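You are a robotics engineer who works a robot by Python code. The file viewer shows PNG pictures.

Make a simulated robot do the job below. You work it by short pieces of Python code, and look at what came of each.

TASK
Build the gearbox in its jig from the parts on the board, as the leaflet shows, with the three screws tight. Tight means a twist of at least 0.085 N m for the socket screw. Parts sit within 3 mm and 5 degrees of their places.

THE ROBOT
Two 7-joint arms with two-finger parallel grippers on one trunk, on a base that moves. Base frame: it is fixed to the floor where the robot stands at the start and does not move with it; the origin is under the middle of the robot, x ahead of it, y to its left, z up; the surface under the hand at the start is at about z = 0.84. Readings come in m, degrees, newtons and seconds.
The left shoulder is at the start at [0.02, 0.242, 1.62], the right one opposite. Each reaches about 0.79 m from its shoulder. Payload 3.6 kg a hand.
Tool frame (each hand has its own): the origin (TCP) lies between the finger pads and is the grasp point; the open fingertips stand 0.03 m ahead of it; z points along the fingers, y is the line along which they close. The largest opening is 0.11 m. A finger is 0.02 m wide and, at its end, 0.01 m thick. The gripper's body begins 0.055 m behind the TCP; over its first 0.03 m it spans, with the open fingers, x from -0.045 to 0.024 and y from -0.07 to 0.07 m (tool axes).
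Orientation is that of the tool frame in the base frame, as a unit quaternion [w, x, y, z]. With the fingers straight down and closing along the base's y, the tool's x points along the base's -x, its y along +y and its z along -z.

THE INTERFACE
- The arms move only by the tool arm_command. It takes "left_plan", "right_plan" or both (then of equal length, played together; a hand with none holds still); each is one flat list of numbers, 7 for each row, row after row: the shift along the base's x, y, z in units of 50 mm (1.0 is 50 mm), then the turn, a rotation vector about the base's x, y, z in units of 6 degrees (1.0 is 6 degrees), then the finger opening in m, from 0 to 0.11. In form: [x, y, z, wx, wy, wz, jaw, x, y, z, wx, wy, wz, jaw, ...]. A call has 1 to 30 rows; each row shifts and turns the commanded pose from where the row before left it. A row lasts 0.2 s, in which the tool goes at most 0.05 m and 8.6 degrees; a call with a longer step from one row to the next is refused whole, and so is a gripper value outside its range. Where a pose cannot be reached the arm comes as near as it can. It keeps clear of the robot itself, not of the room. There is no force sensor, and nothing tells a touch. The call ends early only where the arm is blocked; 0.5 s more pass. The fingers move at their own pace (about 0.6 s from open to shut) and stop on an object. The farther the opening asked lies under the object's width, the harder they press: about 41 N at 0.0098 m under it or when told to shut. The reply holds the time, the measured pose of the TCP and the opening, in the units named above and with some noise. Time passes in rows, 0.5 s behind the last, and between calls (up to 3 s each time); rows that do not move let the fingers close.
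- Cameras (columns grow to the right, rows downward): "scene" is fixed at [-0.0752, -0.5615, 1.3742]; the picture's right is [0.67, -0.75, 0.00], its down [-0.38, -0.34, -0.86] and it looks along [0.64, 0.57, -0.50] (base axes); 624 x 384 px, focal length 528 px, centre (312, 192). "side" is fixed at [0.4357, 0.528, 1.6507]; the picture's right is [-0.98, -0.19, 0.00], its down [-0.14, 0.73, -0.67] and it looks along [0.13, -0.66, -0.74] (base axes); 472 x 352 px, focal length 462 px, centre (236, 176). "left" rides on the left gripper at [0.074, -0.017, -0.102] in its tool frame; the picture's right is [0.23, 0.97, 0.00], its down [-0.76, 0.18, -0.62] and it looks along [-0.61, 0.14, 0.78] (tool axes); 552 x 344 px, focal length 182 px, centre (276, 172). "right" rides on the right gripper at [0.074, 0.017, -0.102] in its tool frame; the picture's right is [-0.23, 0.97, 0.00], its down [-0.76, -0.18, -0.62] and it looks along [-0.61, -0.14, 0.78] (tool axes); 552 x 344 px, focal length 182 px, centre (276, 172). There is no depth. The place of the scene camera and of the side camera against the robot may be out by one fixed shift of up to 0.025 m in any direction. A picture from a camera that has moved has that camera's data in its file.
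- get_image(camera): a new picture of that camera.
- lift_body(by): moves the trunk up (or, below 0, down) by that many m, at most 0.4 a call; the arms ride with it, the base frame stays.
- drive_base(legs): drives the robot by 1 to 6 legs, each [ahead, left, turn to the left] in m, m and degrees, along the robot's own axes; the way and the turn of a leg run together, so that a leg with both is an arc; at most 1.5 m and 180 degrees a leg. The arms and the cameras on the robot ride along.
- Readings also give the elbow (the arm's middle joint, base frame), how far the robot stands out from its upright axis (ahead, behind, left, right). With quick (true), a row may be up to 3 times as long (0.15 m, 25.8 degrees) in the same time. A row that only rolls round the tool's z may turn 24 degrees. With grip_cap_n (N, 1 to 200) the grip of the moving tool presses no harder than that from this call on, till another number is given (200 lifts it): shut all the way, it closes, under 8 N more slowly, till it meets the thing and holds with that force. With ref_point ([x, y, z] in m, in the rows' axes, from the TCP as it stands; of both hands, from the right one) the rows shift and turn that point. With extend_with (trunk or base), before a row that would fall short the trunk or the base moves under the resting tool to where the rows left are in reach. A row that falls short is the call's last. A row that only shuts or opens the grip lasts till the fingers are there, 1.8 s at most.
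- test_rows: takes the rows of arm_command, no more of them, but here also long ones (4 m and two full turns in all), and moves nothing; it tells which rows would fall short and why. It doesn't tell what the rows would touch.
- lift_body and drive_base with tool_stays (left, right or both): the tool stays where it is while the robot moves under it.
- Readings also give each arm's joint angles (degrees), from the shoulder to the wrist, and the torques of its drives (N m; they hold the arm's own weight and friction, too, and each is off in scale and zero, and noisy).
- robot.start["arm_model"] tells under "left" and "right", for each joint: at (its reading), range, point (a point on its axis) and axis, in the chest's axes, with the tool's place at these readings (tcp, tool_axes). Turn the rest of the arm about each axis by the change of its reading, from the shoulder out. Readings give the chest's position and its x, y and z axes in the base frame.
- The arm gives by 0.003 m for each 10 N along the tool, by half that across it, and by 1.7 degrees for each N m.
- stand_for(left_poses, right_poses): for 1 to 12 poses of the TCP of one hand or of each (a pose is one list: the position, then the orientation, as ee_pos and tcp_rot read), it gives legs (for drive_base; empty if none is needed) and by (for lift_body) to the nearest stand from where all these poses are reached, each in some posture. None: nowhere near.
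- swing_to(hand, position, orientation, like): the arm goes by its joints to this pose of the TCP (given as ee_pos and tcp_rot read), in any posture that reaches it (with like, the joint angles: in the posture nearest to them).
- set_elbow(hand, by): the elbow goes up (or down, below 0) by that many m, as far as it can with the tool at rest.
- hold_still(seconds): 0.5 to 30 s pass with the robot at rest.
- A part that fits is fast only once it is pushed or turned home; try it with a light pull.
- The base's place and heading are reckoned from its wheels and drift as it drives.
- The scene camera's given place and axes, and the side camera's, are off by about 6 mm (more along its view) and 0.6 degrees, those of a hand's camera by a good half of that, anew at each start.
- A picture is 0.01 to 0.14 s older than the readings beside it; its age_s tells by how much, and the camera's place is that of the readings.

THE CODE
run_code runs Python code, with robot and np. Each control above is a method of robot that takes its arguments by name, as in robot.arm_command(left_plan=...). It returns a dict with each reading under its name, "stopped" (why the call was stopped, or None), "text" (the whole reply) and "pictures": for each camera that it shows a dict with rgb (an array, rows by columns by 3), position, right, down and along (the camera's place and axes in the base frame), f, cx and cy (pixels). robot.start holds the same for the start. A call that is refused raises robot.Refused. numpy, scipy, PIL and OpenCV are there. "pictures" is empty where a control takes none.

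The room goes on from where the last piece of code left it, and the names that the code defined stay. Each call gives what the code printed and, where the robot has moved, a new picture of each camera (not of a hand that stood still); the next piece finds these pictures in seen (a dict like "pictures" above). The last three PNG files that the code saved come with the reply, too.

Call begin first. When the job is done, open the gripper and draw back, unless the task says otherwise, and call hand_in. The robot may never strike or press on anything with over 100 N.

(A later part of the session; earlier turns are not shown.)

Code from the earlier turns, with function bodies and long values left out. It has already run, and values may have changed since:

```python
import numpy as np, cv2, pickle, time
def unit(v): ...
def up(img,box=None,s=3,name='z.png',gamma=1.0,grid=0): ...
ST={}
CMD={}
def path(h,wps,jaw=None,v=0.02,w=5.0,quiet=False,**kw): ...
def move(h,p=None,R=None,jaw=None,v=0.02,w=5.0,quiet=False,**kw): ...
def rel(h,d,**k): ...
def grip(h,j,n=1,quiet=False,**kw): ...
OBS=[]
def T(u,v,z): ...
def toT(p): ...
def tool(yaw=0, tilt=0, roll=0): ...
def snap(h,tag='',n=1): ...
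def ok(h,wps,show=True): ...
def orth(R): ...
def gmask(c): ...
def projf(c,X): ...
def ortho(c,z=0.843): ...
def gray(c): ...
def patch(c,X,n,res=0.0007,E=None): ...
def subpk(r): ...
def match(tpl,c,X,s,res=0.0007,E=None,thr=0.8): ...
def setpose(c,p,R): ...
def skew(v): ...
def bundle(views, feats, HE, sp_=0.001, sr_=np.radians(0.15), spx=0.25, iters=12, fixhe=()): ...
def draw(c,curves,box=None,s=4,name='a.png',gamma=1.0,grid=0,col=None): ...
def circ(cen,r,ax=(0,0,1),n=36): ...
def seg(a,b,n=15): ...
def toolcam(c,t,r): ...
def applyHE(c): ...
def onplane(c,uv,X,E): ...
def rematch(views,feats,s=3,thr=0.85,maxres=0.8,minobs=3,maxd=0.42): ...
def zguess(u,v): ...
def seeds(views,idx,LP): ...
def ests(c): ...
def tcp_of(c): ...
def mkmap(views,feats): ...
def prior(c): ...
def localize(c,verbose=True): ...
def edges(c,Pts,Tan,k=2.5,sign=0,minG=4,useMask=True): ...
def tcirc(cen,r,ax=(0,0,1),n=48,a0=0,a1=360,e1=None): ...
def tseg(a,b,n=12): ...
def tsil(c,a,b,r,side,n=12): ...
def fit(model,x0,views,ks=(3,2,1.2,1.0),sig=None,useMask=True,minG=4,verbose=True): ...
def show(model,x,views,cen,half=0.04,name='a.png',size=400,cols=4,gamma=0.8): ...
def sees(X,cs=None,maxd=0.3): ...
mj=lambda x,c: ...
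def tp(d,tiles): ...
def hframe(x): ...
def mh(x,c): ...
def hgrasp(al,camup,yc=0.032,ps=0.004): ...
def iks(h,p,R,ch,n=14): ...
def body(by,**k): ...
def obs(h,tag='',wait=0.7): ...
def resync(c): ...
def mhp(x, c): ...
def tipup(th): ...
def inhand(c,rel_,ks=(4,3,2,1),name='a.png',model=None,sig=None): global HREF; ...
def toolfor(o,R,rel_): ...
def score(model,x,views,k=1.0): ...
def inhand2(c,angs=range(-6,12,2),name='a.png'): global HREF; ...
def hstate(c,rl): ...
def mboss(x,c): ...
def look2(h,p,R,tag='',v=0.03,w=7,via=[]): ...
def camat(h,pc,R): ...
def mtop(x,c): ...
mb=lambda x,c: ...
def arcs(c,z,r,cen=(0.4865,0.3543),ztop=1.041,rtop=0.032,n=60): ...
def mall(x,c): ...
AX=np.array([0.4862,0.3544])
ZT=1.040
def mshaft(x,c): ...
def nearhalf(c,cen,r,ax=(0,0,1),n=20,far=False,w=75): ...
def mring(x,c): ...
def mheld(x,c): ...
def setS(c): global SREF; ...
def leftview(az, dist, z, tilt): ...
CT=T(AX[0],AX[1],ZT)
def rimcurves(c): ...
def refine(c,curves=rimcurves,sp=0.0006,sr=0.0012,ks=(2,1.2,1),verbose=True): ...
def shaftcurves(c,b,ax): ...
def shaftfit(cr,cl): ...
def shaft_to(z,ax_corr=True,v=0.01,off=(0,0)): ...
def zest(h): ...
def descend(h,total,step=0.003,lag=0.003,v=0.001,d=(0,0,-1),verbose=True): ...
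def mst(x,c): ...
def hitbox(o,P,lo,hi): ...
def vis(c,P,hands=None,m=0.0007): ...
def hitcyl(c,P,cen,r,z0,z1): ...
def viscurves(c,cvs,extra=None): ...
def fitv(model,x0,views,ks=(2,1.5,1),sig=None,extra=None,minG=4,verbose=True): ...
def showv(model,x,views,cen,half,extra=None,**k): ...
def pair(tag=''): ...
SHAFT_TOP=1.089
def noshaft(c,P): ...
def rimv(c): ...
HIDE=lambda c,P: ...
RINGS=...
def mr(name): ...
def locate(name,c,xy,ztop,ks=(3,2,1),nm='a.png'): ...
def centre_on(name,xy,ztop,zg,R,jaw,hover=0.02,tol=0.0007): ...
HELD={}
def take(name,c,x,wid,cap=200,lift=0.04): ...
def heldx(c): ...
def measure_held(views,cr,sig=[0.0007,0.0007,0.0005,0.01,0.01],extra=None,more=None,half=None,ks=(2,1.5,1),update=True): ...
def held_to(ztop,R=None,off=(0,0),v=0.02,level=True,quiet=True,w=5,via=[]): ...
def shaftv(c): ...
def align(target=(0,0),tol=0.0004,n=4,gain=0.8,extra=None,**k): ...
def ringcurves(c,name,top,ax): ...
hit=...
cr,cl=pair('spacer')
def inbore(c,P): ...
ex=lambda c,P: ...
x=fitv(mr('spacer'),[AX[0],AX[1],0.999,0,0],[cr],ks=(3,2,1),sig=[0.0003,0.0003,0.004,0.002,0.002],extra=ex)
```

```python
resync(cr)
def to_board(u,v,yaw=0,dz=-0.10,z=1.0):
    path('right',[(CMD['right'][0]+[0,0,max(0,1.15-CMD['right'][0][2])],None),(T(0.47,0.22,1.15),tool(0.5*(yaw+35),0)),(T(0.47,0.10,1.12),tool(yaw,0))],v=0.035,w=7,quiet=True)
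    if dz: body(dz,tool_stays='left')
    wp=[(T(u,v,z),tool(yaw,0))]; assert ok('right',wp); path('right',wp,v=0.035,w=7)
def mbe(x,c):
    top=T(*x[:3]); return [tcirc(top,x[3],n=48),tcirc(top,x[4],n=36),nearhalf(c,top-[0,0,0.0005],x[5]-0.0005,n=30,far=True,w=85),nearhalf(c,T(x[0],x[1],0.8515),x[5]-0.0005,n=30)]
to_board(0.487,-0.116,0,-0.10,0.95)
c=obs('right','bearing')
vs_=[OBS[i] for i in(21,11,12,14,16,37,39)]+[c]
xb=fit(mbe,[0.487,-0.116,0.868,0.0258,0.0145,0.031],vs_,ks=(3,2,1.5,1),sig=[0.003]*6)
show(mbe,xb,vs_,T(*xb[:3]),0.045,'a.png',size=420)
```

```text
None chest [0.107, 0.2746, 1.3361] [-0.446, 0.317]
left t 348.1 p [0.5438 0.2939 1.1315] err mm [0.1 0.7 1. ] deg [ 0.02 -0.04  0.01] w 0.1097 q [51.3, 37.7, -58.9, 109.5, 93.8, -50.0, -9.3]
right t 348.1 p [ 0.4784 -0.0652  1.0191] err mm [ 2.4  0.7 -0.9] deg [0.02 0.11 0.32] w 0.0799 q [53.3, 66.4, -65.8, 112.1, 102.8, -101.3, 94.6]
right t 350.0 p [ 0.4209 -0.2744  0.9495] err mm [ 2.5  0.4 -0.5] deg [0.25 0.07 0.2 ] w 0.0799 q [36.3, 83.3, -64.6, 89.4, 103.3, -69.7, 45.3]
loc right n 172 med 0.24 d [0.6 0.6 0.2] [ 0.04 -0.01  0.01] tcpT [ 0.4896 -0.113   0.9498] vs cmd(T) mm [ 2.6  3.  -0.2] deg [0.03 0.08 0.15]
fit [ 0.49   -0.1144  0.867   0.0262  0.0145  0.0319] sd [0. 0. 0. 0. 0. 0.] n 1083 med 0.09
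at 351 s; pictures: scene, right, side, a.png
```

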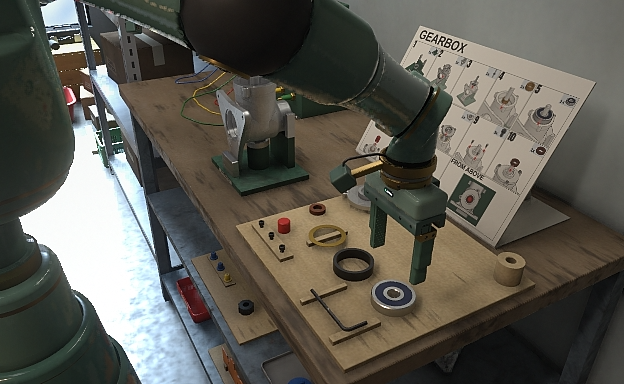

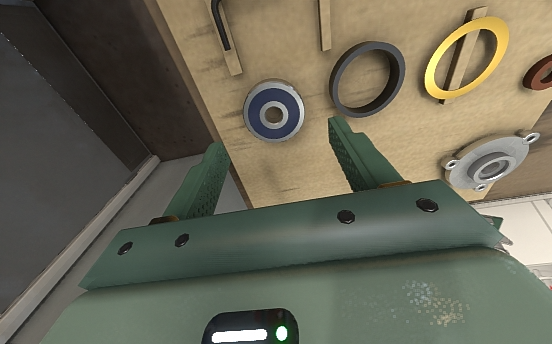

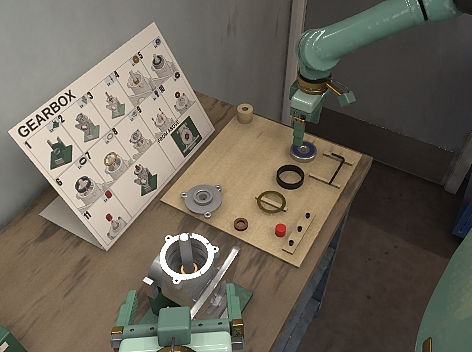

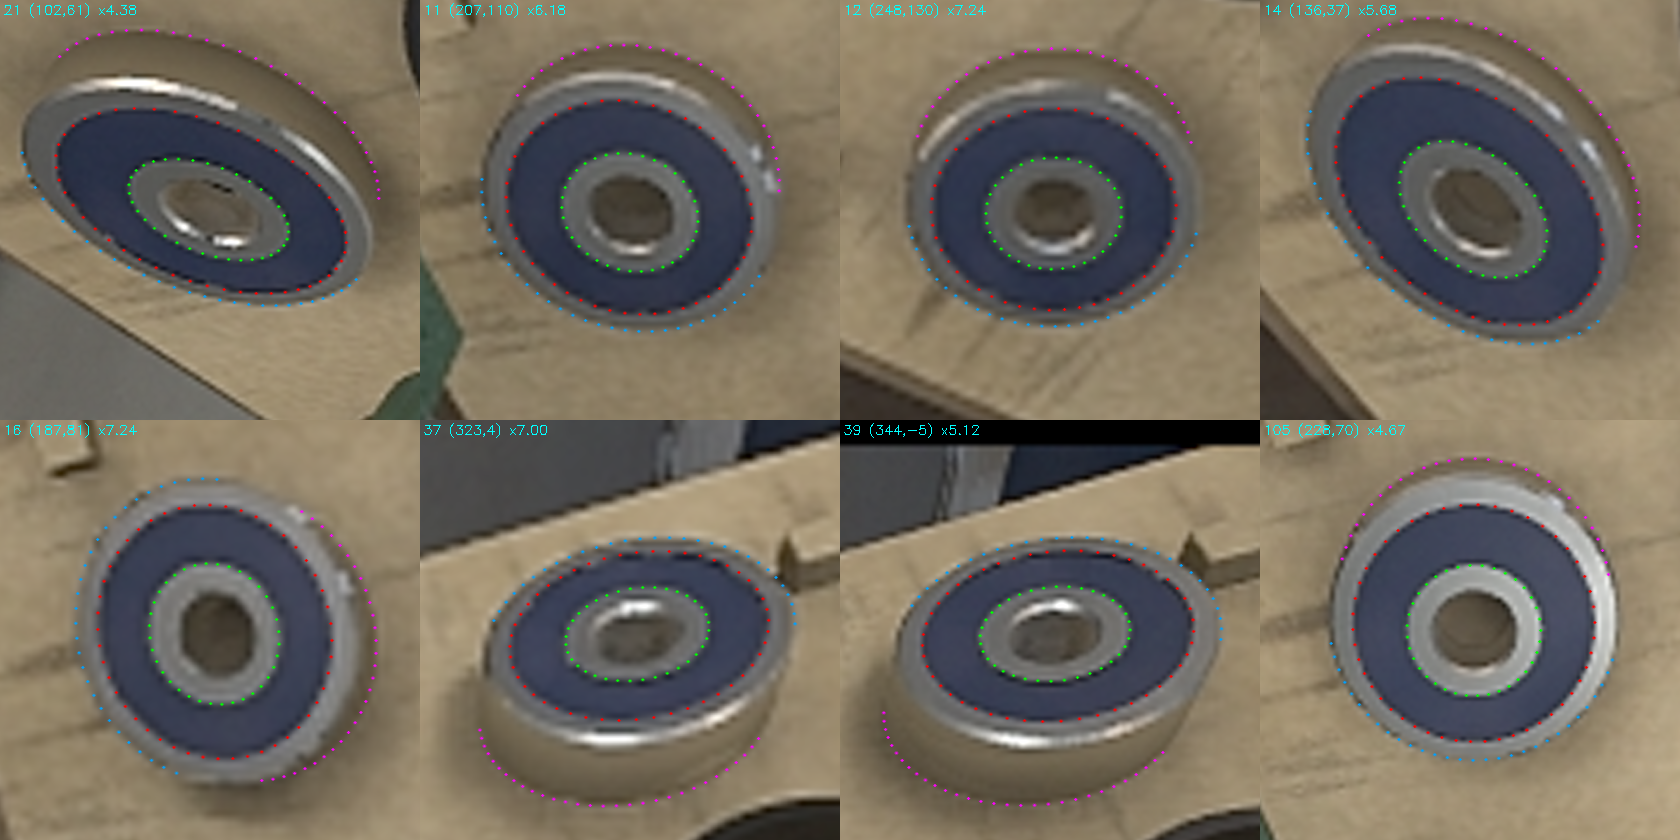

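```python
RINGS['bearing'].update(ro=0.0319,h=0.016,rb1=0.0262)
def measure_held(views,cr,sig=[0.0007,0.0007,0.0005,0.01,0.01],extra=None,more=None,half=None,ks=(2,1.5,1),update=True,tilt=False):
    name=HELD['name']; m=HELD.get('model') or mr(name)
    x=fitv(m,heldx(cr),views,sig=sig,extra=extra,ks=ks); p,R=cr['tcp']
    rl=(R.T@(T(*x[:3])-p),R.T@unit(T(x[3],x[4],1))); print('in hand mm',(rl[0]*1000).round(2),'axis',rl[1].round(4),'| off axis mm',((x[:2]-AX)*1000).round(2),'top z %.4f'%x[2],'tilt deg',np.degrees(x[3:5]).round(2))
    if update: HELD['rel']=(rl[0],rl[1] if tilt else HELD['rel'][1])
    show(lambda x,c:viscurves(c,m(x,c),extra)+(more(c) if more else []),x,views,T(*x[:3])-[0,0,0.01],half or RINGS[name]['ro']*1.3+0.02,name='a.png',size=800)
    return x
resync(c)
c,x=centre_on('bearing',xb[:2],0.867,0.885,tool(0,0),0.076)
c=take('bearing',c,x,0.0636)
```

```text
loc right n 75 med 0.20 d [0.6 0.6 1.4] [ 0.09 -0.09  0.  ] tcpT [ 0.4895 -0.1141  0.9052] vs cmd(T) mm [-0.5  0.3  0.2] deg [0.07 0.06 0.17]
fit [ 0.4898 -0.1144  0.8672  0.0013  0.0014] sd [0.05 0.03 0.11 1.72 1.82] n 159 med 0.14
loc right n 47 med 0.25 d [0.2 0.4 1.1] [ 0.05 -0.04  0.01] tcpT [ 0.4891 -0.1157  0.8855] vs cmd(T) mm [-0.7 -1.3  0.5] deg [0.07 0.09 0.17]
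fit [ 0.4898 -0.1143  0.8672  0.0019  0.    ] sd [0.05 0.03 0.09 1.63 1.75] n 156 med 0.13
to go mm [ 0.7  1.4 -0.5]
loc right n 44 med 0.26 d [1.1 0.1 0.1] [ 0.02 -0.02 -0.  ] tcpT [ 0.4903 -0.1144  0.8848] vs cmd(T) mm [-0.  -1.2  0.2] deg [0.05 0.07 0.17]
fit [ 0.4898 -0.1143  0.8672  0.0012  0.0001] sd [0.05 0.03 0.09 1.63 1.74] n 158 med 0.10
to go mm [-0.5  0.1  0.2]
right t 357.4 p [ 0.4199 -0.2743  0.8847] err mm [-2.6 -0.9  0.1] deg [-0.11  0.02 -0.38] w 0.0628 q [32.6, 75.3, -66.1, 79.7, 98.5, -62.6, 41.3]
right t 359.4 p [ 0.4206 -0.2743  0.9247] err mm [-1.9 -0.9  0.1] deg [-0.25 -0.07 -0.49] w 0.0628 q [34.1, 80.6, -64.7, 86.6, 100.5, -66.6, 44.9]
loc right n 108 med 0.20 d [0.7 0.5 0.2] [ 0.03 -0.    0.09] tcpT [ 0.4893 -0.1134  0.9244] vs cmd(T) mm [-1.  -0.2 -0.2] deg [-0.17 -0.16 -0.39]
fit [ 0.4894 -0.1133  0.9071  0.0014  0.0004] sd [0.05 0.03 0.1  2.75 3.14] n 155 med 0.10
in hand mm [-0.    0.19 17.25] axis [-0.0042 -0.0026 -1.    ] | off axis mm [   3.17 -467.68] top z 0.9071 tilt deg [0.08 0.02]
at 360 s; pictures: scene, right, side, a.png
```

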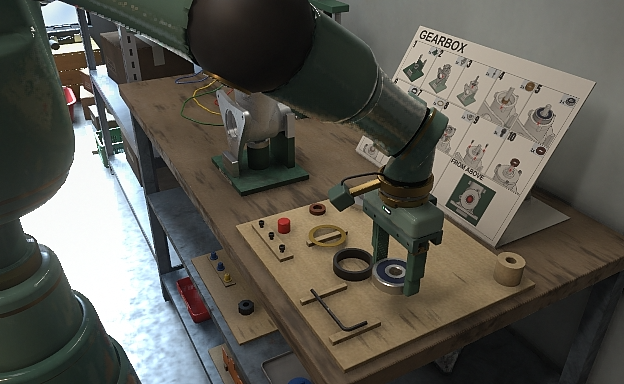

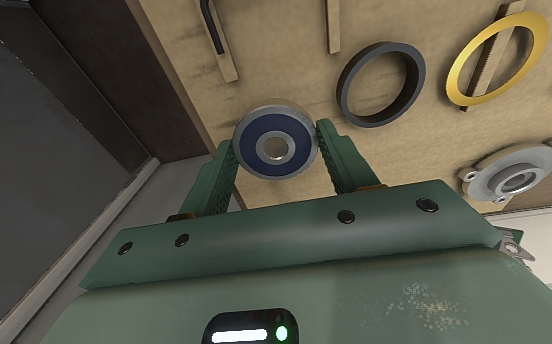

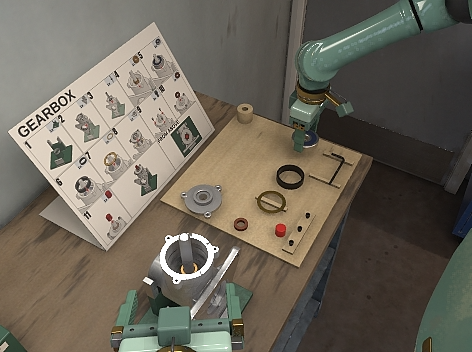

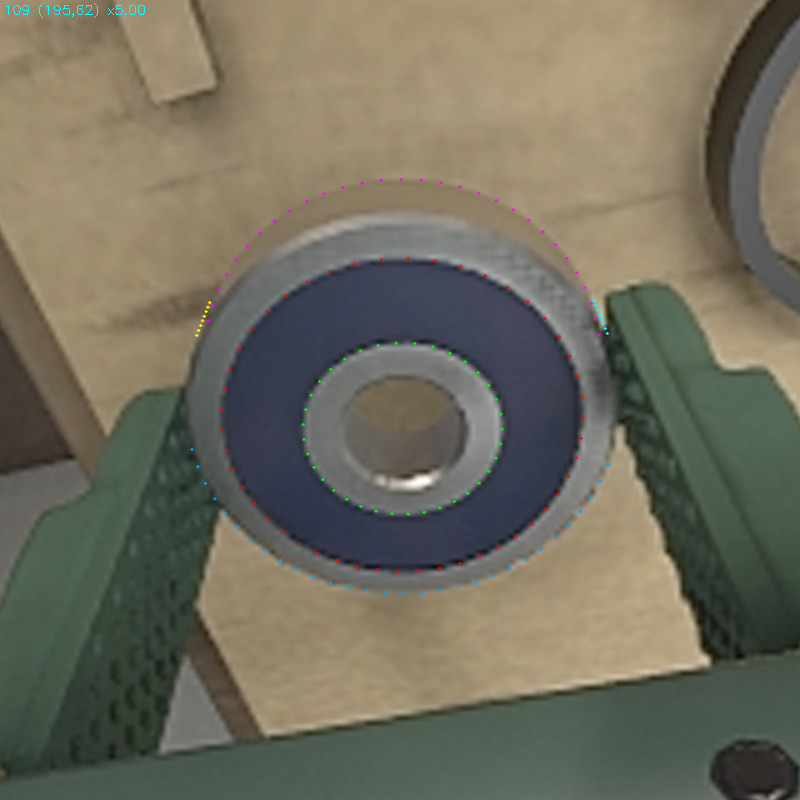

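```python
def to_jig(gap=0.005,yaw=35,dz=0.10,zref=None):
    h=RINGS[HELD['name']]['h']; zref=SHAFT_TOP if zref is None else zref
    move('right',T(0.47,0.06,1.03),tool(yaw/2,0),v=0.025,w=5,quiet=True)
    if dz: body(dz,tool_stays='left')
    held_to(zref+gap+h,tool(yaw,0),via=[(T(0.47,0.22,1.16),tool(yaw,0)),(T(AX[0],AX[1],1.155),tool(yaw,0))])
resync(c); to_jig()
HIDE=lambda c,P:~hitcyl(c,P,CT,RINGS[HELD['name']]['ro']+0.001,heldx(CR)[2]-RINGS[HELD['name']]['h'],heldx(CR)[2]) if HELD.get('name') else np.ones(len(P),bool)
def pair(tag=''):
    global CR
    cr=obs('right',tag); CR=cr; cl=snap('left',tag); localize(cl,False)
    hs=[(cr['tcp'][0],cr['tcp'][1],ST['right_grip_width']),(cl['tcp'][0],cl['tcp'][1],ST['left_grip_width'])]
    cr['hands']=cl['hands']=hs
    for c in(cr,cl):
        try: refine(c,lambda c:rimv(c)+shaftv(c),verbose=False)
        except ValueError: pass
    hs=[(cr['tcp'][0],cr['tcp'][1],ST['right_grip_width']),(cl['tcp'][0],cl['tcp'][1],ST['left_grip_width'])]
    cr['hands']=cl['hands']=hs; return cr,cl
x,cr,cl=align(n=3)
```

```text
None chest [0.0966, 0.2736, 1.4323] [-0.546, 0.217]
left t 364.6 p [0.5434 0.2944 1.1298] err mm [-0.3  1.2 -0.7] deg [-0.14  0.01 -0.02] w 0.1097 q [40.5, 33.3, -60.0, 96.6, 96.8, -43.0, -30.3]
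right t 364.6 p [ 0.4615 -0.1059  1.1288] err mm [-0.9 -2.3 -1.2] deg [0.   0.11 0.34] w 0.0628 q [48.0, 71.6, -60.7, 111.0, 105.0, -100.5, 70.1]
loc right n 288 med 0.13 d [-0.2 -0.1  0.5] [-0.03  0.03 -0.03] tcpT [0.4868 0.3519 1.127 ] vs cmd(T) mm [ 0.5 -2.4 -0.3] deg [ 0.18 -0.16  0.25]
fit [0.4866 0.3521 1.1093 0.0011 0.0017] sd [0.04 0.03 0.07 2.05 2.84] n 197 med 0.16
in hand mm [-0.17  0.16 17.6 ] axis [-0.0047  0.0027 -1.    ] | off axis mm [ 0.44 -2.28] top z 1.1093 tilt deg [0.06 0.1 ]
loc right n 284 med 0.13 d [ 0.7 -0.1 -0.5] [-0.02  0.03 -0.1 ] tcpT [0.4868 0.3542 1.1263] vs cmd(T) mm [ 0.8 -1.9 -0.9] deg [ 0.2  -0.16  0.26]
fit [ 0.4867  0.3546  1.1087 -0.0001  0.0006] sd [0.04 0.03 0.07 2.02 2.83] n 198 med 0.15
in hand mm [-0.2   0.17 17.66] axis [-0.0034  0.0028 -1.    ] | off axis mm [0.53 0.16] top z 1.1087 tilt deg [-0.    0.04]
loc right n 284 med 0.13 d [-0.3 -0.5 -0.2] [-0.03  0.08 -0.02] tcpT [0.4862 0.3538 1.1272] vs cmd(T) mm [ 0.6 -2.1 -0.1] deg [ 0.2  -0.12  0.25]
fit [ 0.486   0.3542  1.1095  0.0014 -0.0012] sd [0.04 0.03 0.07 1.99 2.79] n 198 med 0.15
in hand mm [-0.18  0.15 17.63] axis [-0.0029  0.0009 -1.    ] | off axis mm [-0.24 -0.22] top z 1.1095 tilt deg [ 0.08 -0.07]
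at 372 s; pictures: scene, right, side, a.png
```

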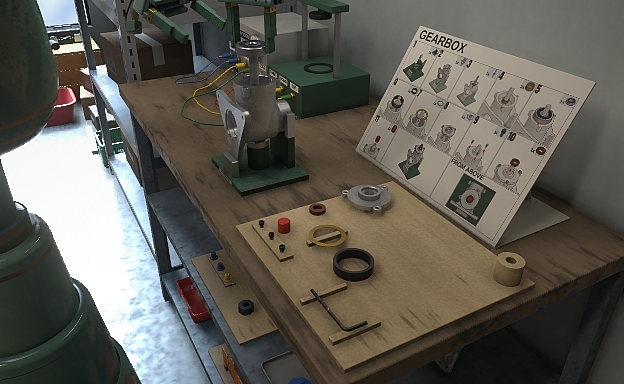

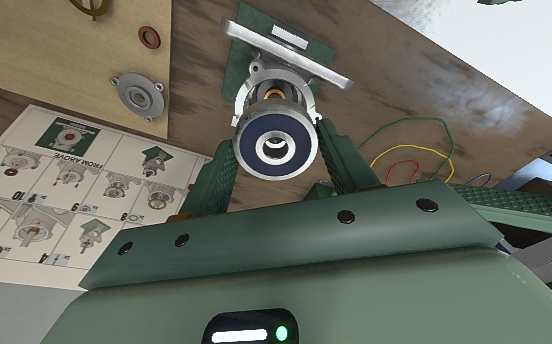

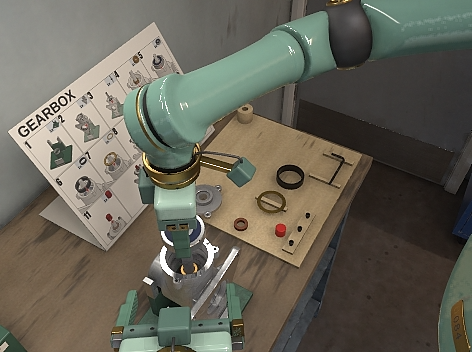

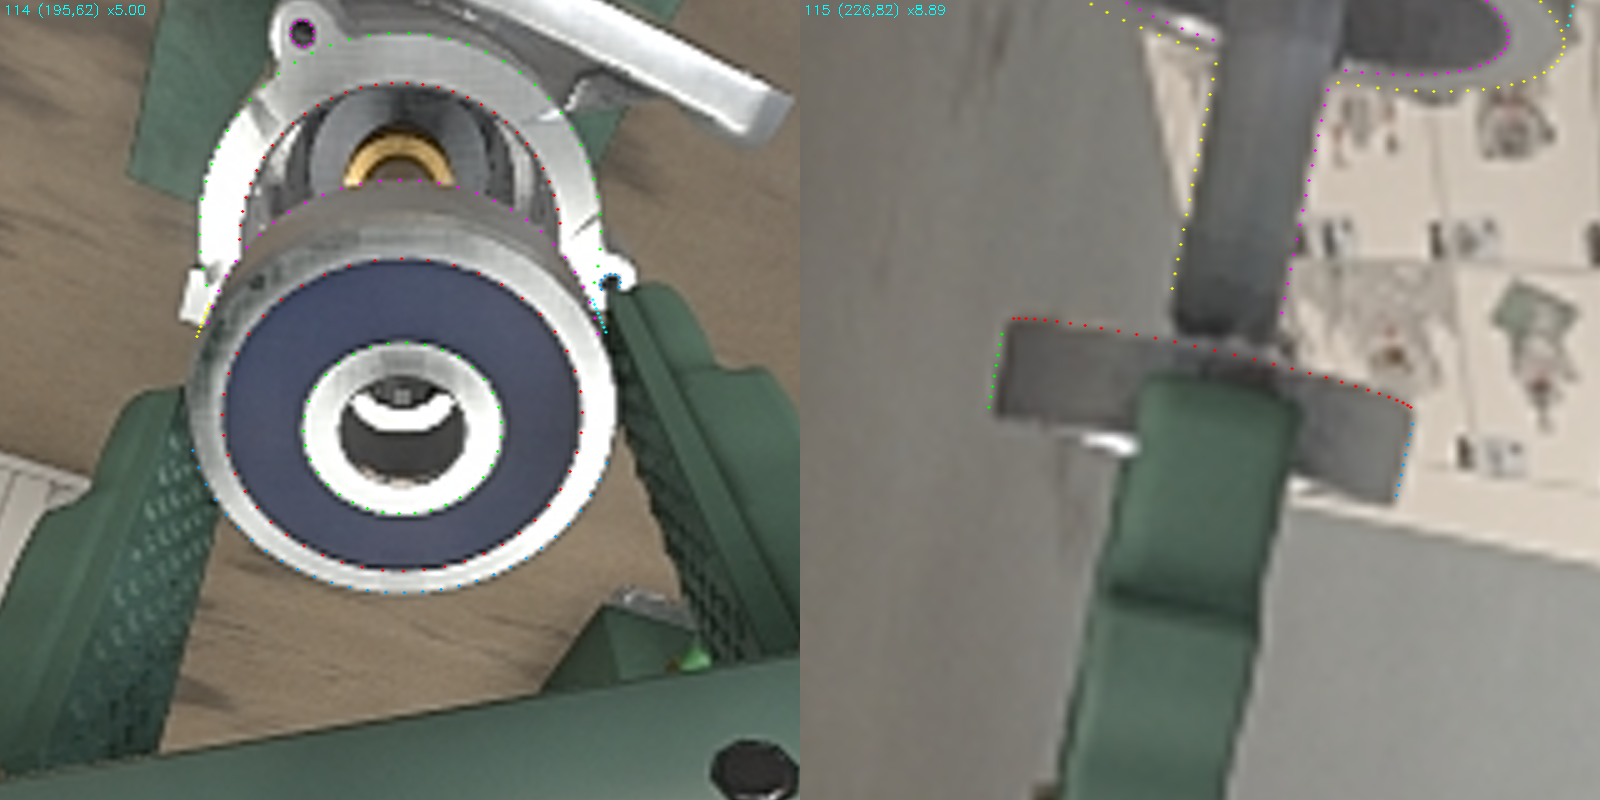

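```python
hit=descend('right',0.015,0.003,lag=0.003,v=0.001)
if not hit: hit=descend('right',0.035,0.005,lag=0.003,v=0.0025)
x,cr,cl=align(n=3)
```

```text
z 1.1251 err [-0.4 -0.6  0.9] [16.52, -0.57, 7.3, 3.31, -0.11, 0.01, 0.05] 0.0628
z 1.1197 err [ 1.1 -1.5 -1.5] [16.67, 0.13, 6.95, 3.39, -0.08, 0.03, 0.0] 0.0628
z 1.1190 err [ 0.7 -1.5  0.8] [16.68, -0.46, 7.34, 3.34, -0.13, 0.02, 0.06] 0.0628
z 1.1138 err [ 0.6 -2.  -1.4] [16.13, 0.17, 7.58, 3.07, -0.09, 0.07, -0.05] 0.0628
z 1.1110 err [-0.2 -1.6 -1.2] [16.51, 0.55, 7.39, 3.25, -0.04, 0.06, -0.04] 0.0628
z 1.1071 err [-0.1 -2.7 -0.1] [16.86, -0.28, 7.1, 3.41, -0.09, -0.01, -0.02] 0.0628
z 1.1018 err [-0.4 -2.4 -0.4] [16.28, -0.83, 6.93, 3.2, 0.05, 0.05, -0.03] 0.0628
z 1.0959 err [-1.4 -2.6 -1.3] [16.35, -0.86, 7.13, 3.22, 0.02, 0.09, -0.03] 0.0628
z 1.0909 err [-0.9 -1.2 -1.3] [16.61, -0.79, 6.81, 3.57, 0.05, -0.02, 0.07] 0.0628
z 1.0848 err [-1.  -1.1 -2.4] [16.8, -0.89, 7.15, 3.51, 0.0, 0.12, -0.05] 0.0628
z 1.0824 err [-0.1 -2.4  0.2] [16.25, -0.79, 6.67, 3.34, -0.04, 0.12, -0.08] 0.0628
z 1.0766 err [-1.6 -2.6 -0.6] [16.32, -0.02, 6.67, 4.11, 0.05, -0.04, 0.02] 0.0628
loc right n 313 med 0.11 d [ 0.7  0.  -0.1] [-0.01  0.04 -0.02] tcpT [0.4848 0.354  1.0772] vs cmd(T) mm [-0.7 -2.  -0. ] deg [ 0.2  -0.16  0.25]
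fit [ 0.4849  0.3541  1.059  -0.0016 -0.0031] sd [0.03 0.03 0.05 2.13 2.24] n 233 med 0.16
in hand mm [-0.25  0.13 17.93] axis [ 0.0001  0.0007 -1.    ] | off axis mm [-1.31 -0.34] top z 1.0590 tilt deg [-0.09 -0.18]
loc right n 308 med 0.12 d [-0.5  0.3  0. ] [-0.01  0.05 -0.09] tcpT [0.4861 0.3541 1.0776] vs cmd(T) mm [-0.5 -2.1  0.3] deg [ 0.18 -0.13  0.24]
fit [ 0.4859  0.3544  1.0596  0.0005 -0.004 ] sd [0.04 0.03 0.05 2.17 2.2 ] n 225 med 0.19
in hand mm [-0.24  0.15 17.94] axis [-0.0005 -0.0013 -1.    ] | off axis mm [-0.26  0.01] top z 1.0596 tilt deg [ 0.03 -0.23]
at 384 s; pictures: scene, right, side, a.png
```

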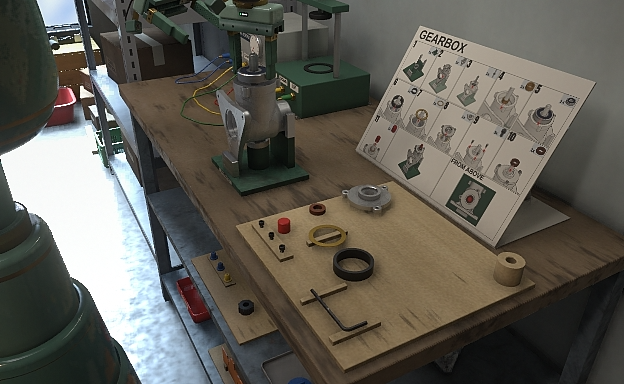

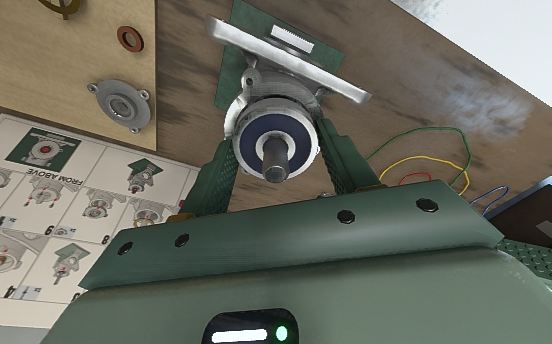

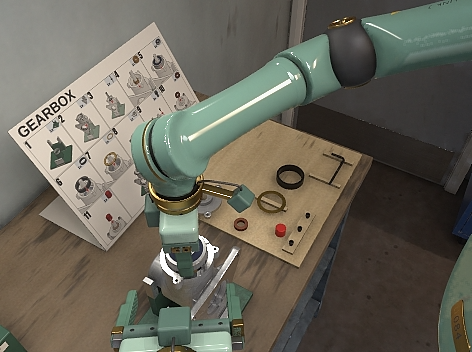

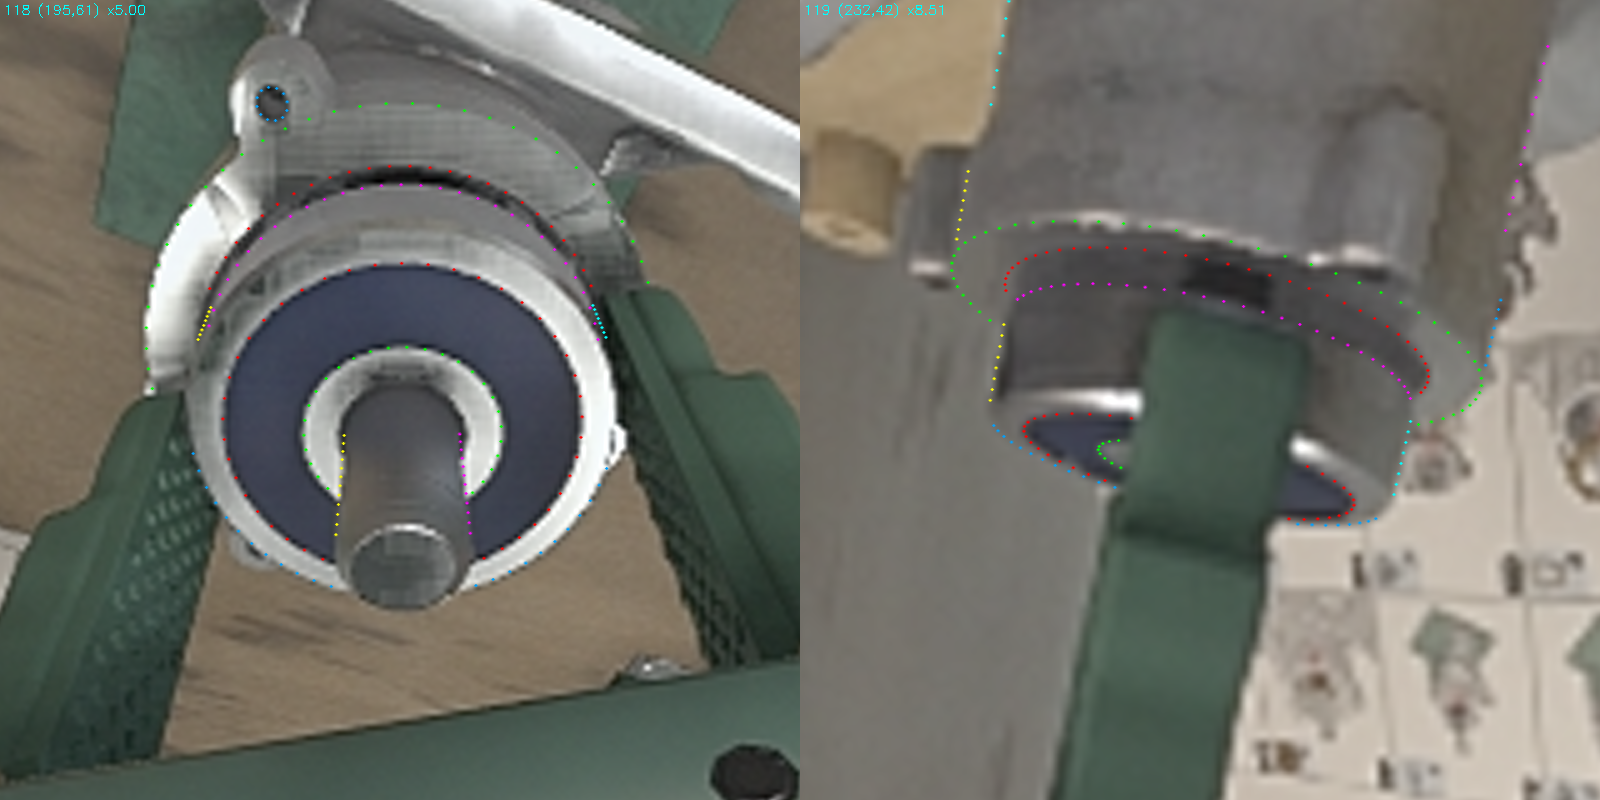

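```python
hit=descend('right',0.010,0.002,lag=0.003,v=0.001)
cr,cl=pair('b'); x=measure_held([cr,cl],cr,extra=noshaft,update=False)
if not hit and x[2]<1.052:
    grip('right',0.07,4); rel('right',[0,0,0.06],v=0.012); HELD.clear()
    cr,cl=pair('b')
    up(cr,(200,40,350,170),6,'b.png')
```

```text
z 1.0754 err [ 1.6 -1.6  0.2] [16.21, -0.94, 7.18, 3.3, -0.07, 0.09, -0.04] 0.0628
z 1.0728 err [-0.1 -2.2 -0.4] [17.07, -0.92, 7.25, 3.4, -0.01, 0.04, -0.03] 0.0628
z 1.0716 err [-0.8 -2.1  0.4] [16.83, -0.51, 6.47, 2.97, -0.32, 0.02, -0.09] 0.0628
z 1.0684 err [-1.7 -2.2 -0.8] [15.91, -0.8, 6.14, 2.97, -0.11, 0.03, 0.0] 0.0628
z 1.0684 err [-1.7 -2.2  1.2] [13.34, -0.56, 5.2, 2.02, -0.36, 0.3, -0.07] 0.0628
loc right n 314 med 0.12 d [ 1.  -0.5  0. ] [-0.03  0.03  0.01] tcpT [0.4864 0.3541 1.0693] vs cmd(T) mm [-0.2 -2.1  2. ] deg [-0.05 -0.05  0.26]
fit [ 0.4863  0.3544  1.0514  0.0034 -0.0105] sd [0.04 0.03 0.06 2.34 2.57] n 211 med 0.18
in hand mm [-0.26  0.15 17.84] axis [ 0.0042 -0.0107 -0.9999] | off axis mm [ 0.05 -0.02] top z 1.0514 tilt deg [ 0.2 -0.6]
right t 389.5 p [0.5784 0.1681 1.0694] err mm [-0.4 -1.2  2.2] deg [-0.03 -0.08  0.19] w 0.0697 q [58.9, 18.9, -70.9, 75.0, 93.6, -108.0, 70.6]
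right t 390.9 p [0.5775 0.1668 1.1272] err mm [-1.3 -2.5 -0. ] deg [-0.03 -0.08  0.19] w 0.0697 q [64.7, 21.1, -71.2, 80.9, 102.9, -115.5, 78.0]
loc right n 291 med 0.12 d [ 0.   0.3 -0.3] [-0.01  0.08 -0.01] tcpT [0.4866 0.3547 1.1264] vs cmd(T) mm [ 0.  -1.5 -0.8] deg [-0.03 -0.03  0.27]
at 392 s; pictures: scene, right, side, a.png, b.png
```

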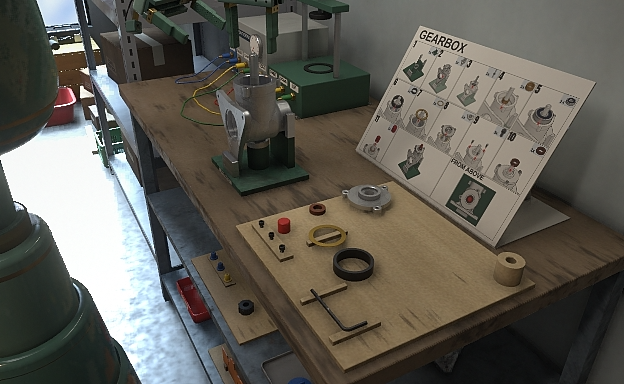

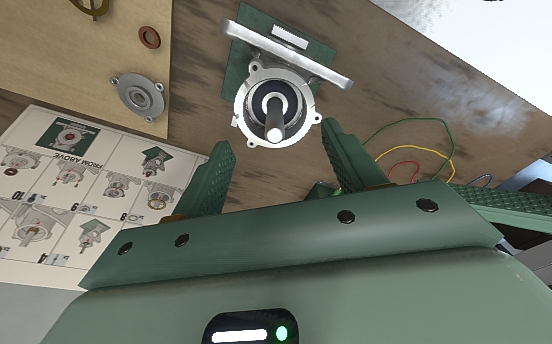

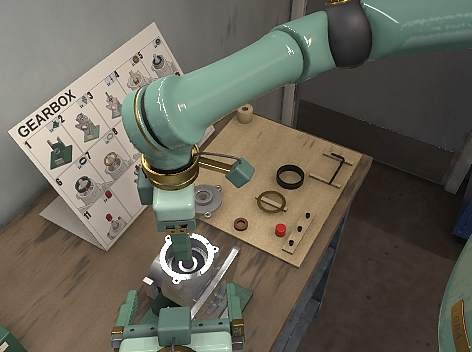

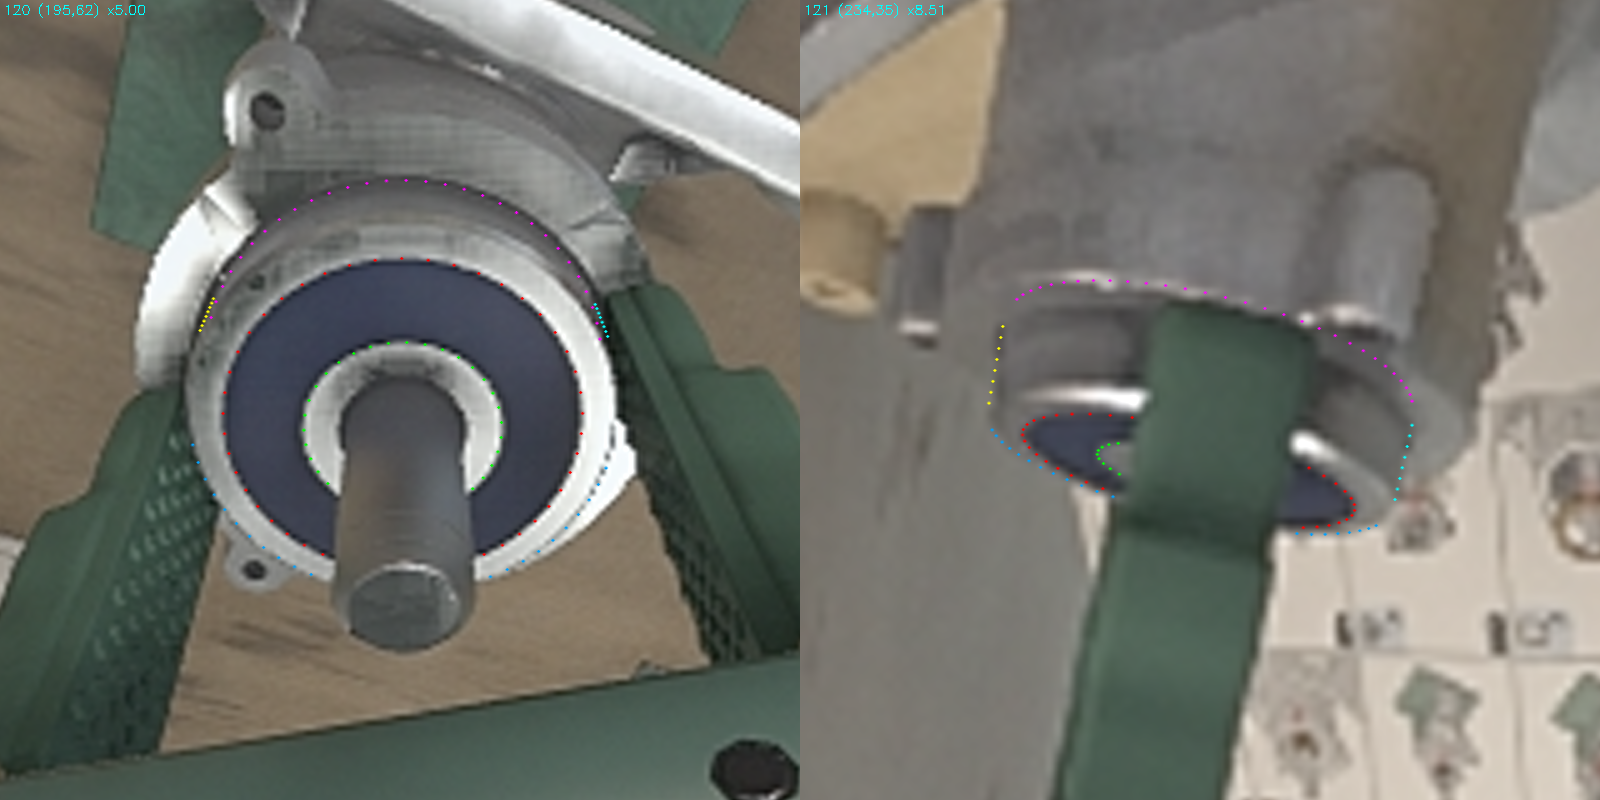

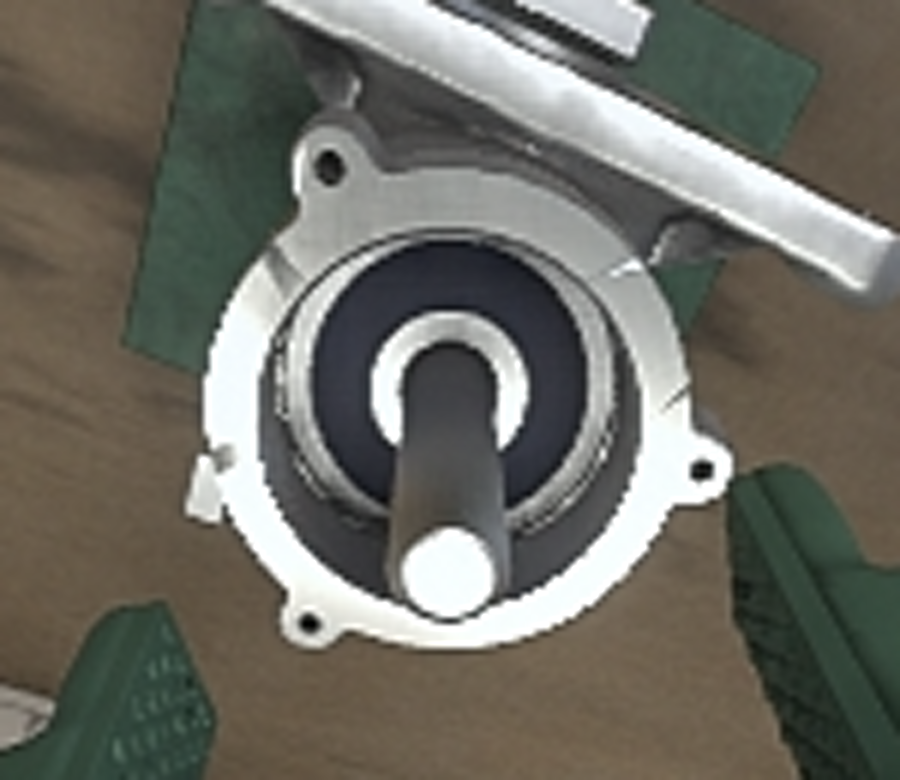

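```python
TIP=0.0285
mbz=lambda x,c:[tcirc(T(*x[:3]),0.0262,n=60),tcirc(T(*x[:3]),0.0145,n=48)]
for z0 in(1.013,1.016,1.019):
    x=fitv(mbz,[AX[0],AX[1],z0],[cr],ks=(3,2,1),sig=[0.0002,0.0002,0.004],extra=ex)
showv(mbz,x,[cr],T(*x[:3]),0.045,extra=ex,size=800)
```

```text
fit [0.4859 0.3544 1.0163] sd [0.08 0.05 0.31] n 87 med 0.07
fit [0.4859 0.3544 1.0163] sd [0.08 0.05 0.31] n 87 med 0.08
fit [0.4859 0.3544 1.0164] sd [0.08 0.05 0.31] n 87 med 0.07
at 392 s; pictures: a.png
```

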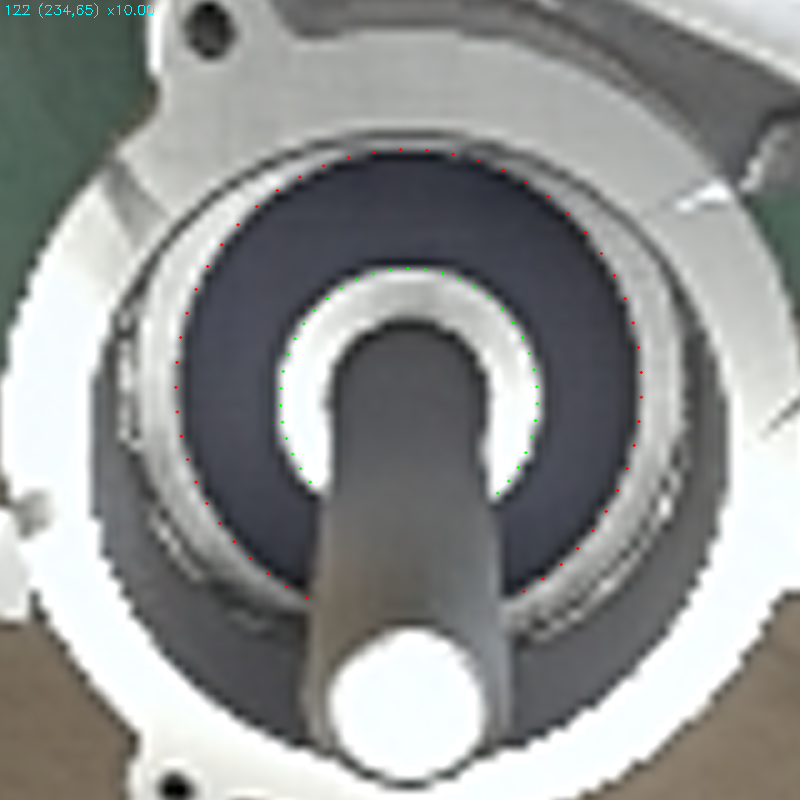

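```python
resync(cr)
grip('right',0.021,quiet=True)
move('right',T(AX[0],AX[1],1.122),tool(35,0),v=0.005)
cr,cl=pair('b'); e=AX-toT(cr['tcp'][0])[:2]; print(e*1000)
rel('right',T(e[0]*0.8,e[1]*0.8,0),v=0.002,quiet=True)
rel('right',[0,0,-0.045],v=0.006)
cr,cl=pair('b'); e=AX-toT(cr['tcp'][0])[:2]; print(e*1000)
rel('right',T(e[0]*0.8,e[1]*0.8,0),v=0.002,quiet=True)
descend('right',0.042,0.003,lag=0.0085,v=0.0015)
cr,cl=pair('b'); print(toT(cr['tcp'][0]))
```

```text
right t 393.1 p [0.5789 0.1674 1.1207] err mm [ 1.1 -0.3 -1.3] deg [ 0.1   0.13 -0.17] w 0.0211 q [63.3, 20.8, -69.7, 80.5, 101.8, -116.1, 78.0]
loc right n 297 med 0.13 d [-0.6 -0.3  0.6] [-0.04  0.04 -0.02] tcpT [0.486  0.3547 1.1218] vs cmd(T) mm [-0.2  0.3 -0.2] deg [-0.04  0.19 -0.07]
[ 0.4674 -0.2795]
right t 396.2 p [0.5778 0.1684 1.0774] err mm [-0.3  1.   0.4] deg [-0.03  0.23 -0.04] w 0.0211 q [58.9, 19.3, -69.8, 76.3, 94.7, -110.1, 72.1]
loc right n 305 med 0.12 d [ 0.1 -0.6 -0.6] [0.04 0.06 0.06] tcpT [0.4866 0.3538 1.0775] vs cmd(T) mm [-0.  -0.4  0.5] deg [-0.04  0.19 -0.06]
[0.0081 0.6989]
z 1.0750 err [-1.1 -0.2  1. ] [14.95, -0.71, 5.83, 3.17, -0.08, 0.02, 0.0] 0.0211
z 1.0714 err [-0.3  0.2  0.4] [15.07, 0.24, 6.08, 3.11, -0.11, 0.07, 0.0] 0.0211
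z 1.0682 err [ 0.9 -0.8  0.2] [15.45, -0.62, 5.75, 3.24, -0.03, 0.09, -0.03] 0.0211
z 1.0643 err [ 1.  -0.6 -0.7] [15.26, 0.02, 5.75, 3.53, -0.1, 0.04, 0.01] 0.0211
z 1.0614 err [-0.4 -0.6 -0.6] [15.19, 0.19, 5.81, 3.27, -0.08, 0.06, 0.0] 0.0211
z 1.0586 err [ 0.4  0.  -0.4] [15.09, -0.81, 5.66, 2.83, -0.11, 0.07, -0.1] 0.0211
z 1.0560 err [-0.2 -1.2  0. ] [15.21, -0.61, 5.72, 3.41, -0.06, 0.09, 0.0] 0.0211
z 1.0551 err [ 1.3 -1.5  2.1] [15.01, -0.41, 5.76, 3.51, -0.11, 0.06, -0.05] 0.0211
z 1.0509 err [-1.3 -1.1  0.9] [15.25, -0.91, 5.83, 3.45, -0.11, 0.1, -0.06] 0.0211
z 1.0458 err [-0.   0.4 -1.2] [15.15, 0.04, 5.71, 3.6, -0.07, 0.02, -0.03] 0.0211
z 1.0453 err [-0.6 -0.   1.3] [14.09, 0.04, 5.08, 3.9, 0.14, 0.11, 0.04] 0.0214
z 1.0453 err [-0.6  0.1  4.3] [12.2, -0.76, 4.06, 2.31, -0.21, 0.3, -0.04] 0.0214
z 1.0453 err [-0.6  0.1  7.3] [9.47, -1.03, 2.95, 1.3, -0.19, 0.69, -0.07] 0.0214
z 1.0453 err [-0.6  0.1 10.3] [6.02, -0.43, 1.27, 0.39, -0.04, 0.59, -0.06] 0.0214
contact
loc right n 313 med 0.11 d [ 0.3 -0.4  0. ] [0.02 0.02 0.01] tcpT [0.4867 0.3548 1.0454] vs cmd(T) mm [ 0.1  0.  10.4] deg [ 0.01  0.02 -0.04]
[0.4861 0.3548 1.0452]
at 408 s; pictures: scene, right, side
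```

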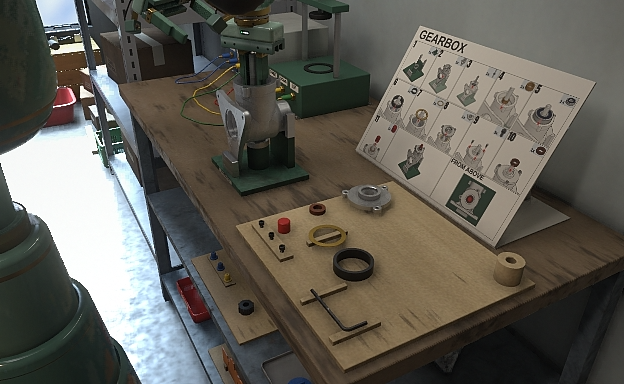

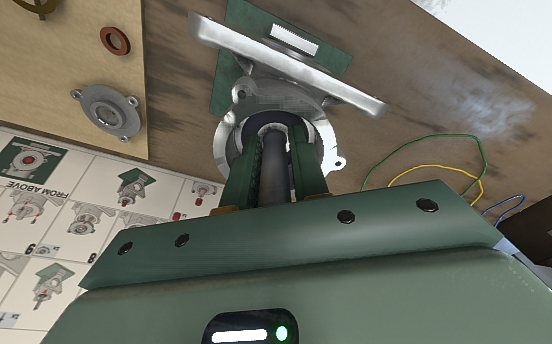

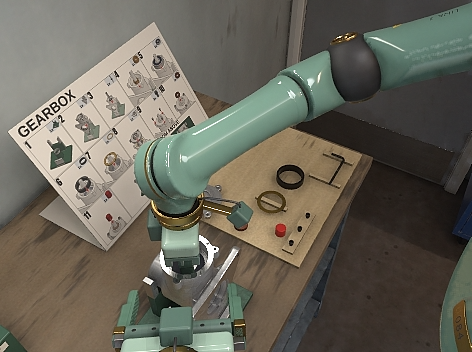

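```python
TIP=0.029
rel('right',[0,0,0.010],v=0.003,quiet=True); rel('right',[0,0,0.085],v=0.012)
cr,cl=pair('b'); resync(cr)
grip('right',0.11,quiet=True)
to_board(0.58,0.13,0,-0.10,0.97)
n0=len(OBS)
for p,R in[(T(0.585,0.135,0.925),tool(0,10)),(T(0.59,0.12,0.925),tool(20,45)),(T(0.625,0.09,0.93),tool(80,35)),(T(0.61,0.13,0.93),tool(60,-10))]:
    look2('right',p,R,'cover',v=0.02,w=6)
vcv=OBS[n0:]+[OBS[i] for i in(8,12,18,19,20)]
show(None,None,vcv,T(0.63,0.135,0.865),0.065,'a.png',size=560,cols=3)
```

```text
right t 410.7 p [0.5783 0.1668 1.1294] err mm [ 0.  -1.1 -0.6] deg [-0.02  0.11 -0.04] w 0.0211 q [64.4, 21.2, -70.2, 81.4, 103.4, -116.7, 78.9]
loc right n 275 med 0.12 d [-0.6 -0.3  0.1] [-0.02  0.07 -0.01] tcpT [0.4865 0.354  1.1298] vs cmd(T) mm [-0.1 -0.7 -0.2] deg [-0.05  0.2  -0.08]
None chest [0.1079, 0.275, 1.3345] [-0.446, 0.317]
left t 416.6 p [0.5442 0.2949 1.1311] err mm [0.5 1.7 0.6] deg [-0.02 -0.01  0.09] w 0.1097 q [51.7, 37.9, -59.2, 109.6, 93.9, -49.7, -9.1]
right t 416.6 p [ 0.4758 -0.0666  1.0218] err mm [-0.2 -0.7  1.8] deg [ 0.03 -0.47 -0.02] w 0.1095 q [53.2, 67.0, -65.6, 112.8, 102.6, -100.9, 94.8]
right t 417.9 p [ 0.5909 -0.0755  0.9706] err mm [ 1.3 -0.3  0.6] deg [ 0.   -0.    0.09] w 0.1095 q [56.9, 47.1, -64.5, 77.1, 98.1, -99.5, 76.6]
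loc right n 106 med 0.28 d [0.8 0.6 1.3] [-0.05  0.04  0.01] tcpT [0.5867 0.1357 0.9274] vs cmd(T) mm [1.7 0.7 2.4] deg [-0.01 -0.17 -0.14]
loc right n 105 med 0.10 d [0.4 0.  1. ] [ 0.02 -0.03  0.02] tcpT [0.5903 0.1201 0.926 ] vs cmd(T) mm [0.3 0.1 1. ] deg [ 0.26 -0.28  0.25]
loc right n 196 med 0.21 d [0.8 0.5 0.7] [0.04 0.06 0.03] tcpT [0.6246 0.0918 0.9323] vs cmd(T) mm [-0.4  1.8  2.3] deg [ 0.52 -0.06  0.04]
loc right n 189 med 0.29 d [0.  0.6 0.6] [-0.02  0.06  0.06] tcpT [0.6102 0.1305 0.9312] vs cmd(T) mm [0.2 0.5 1.2] deg [ 0.45 -0.11  0.  ]
at 428 s; pictures: scene, right, side, a.png
```

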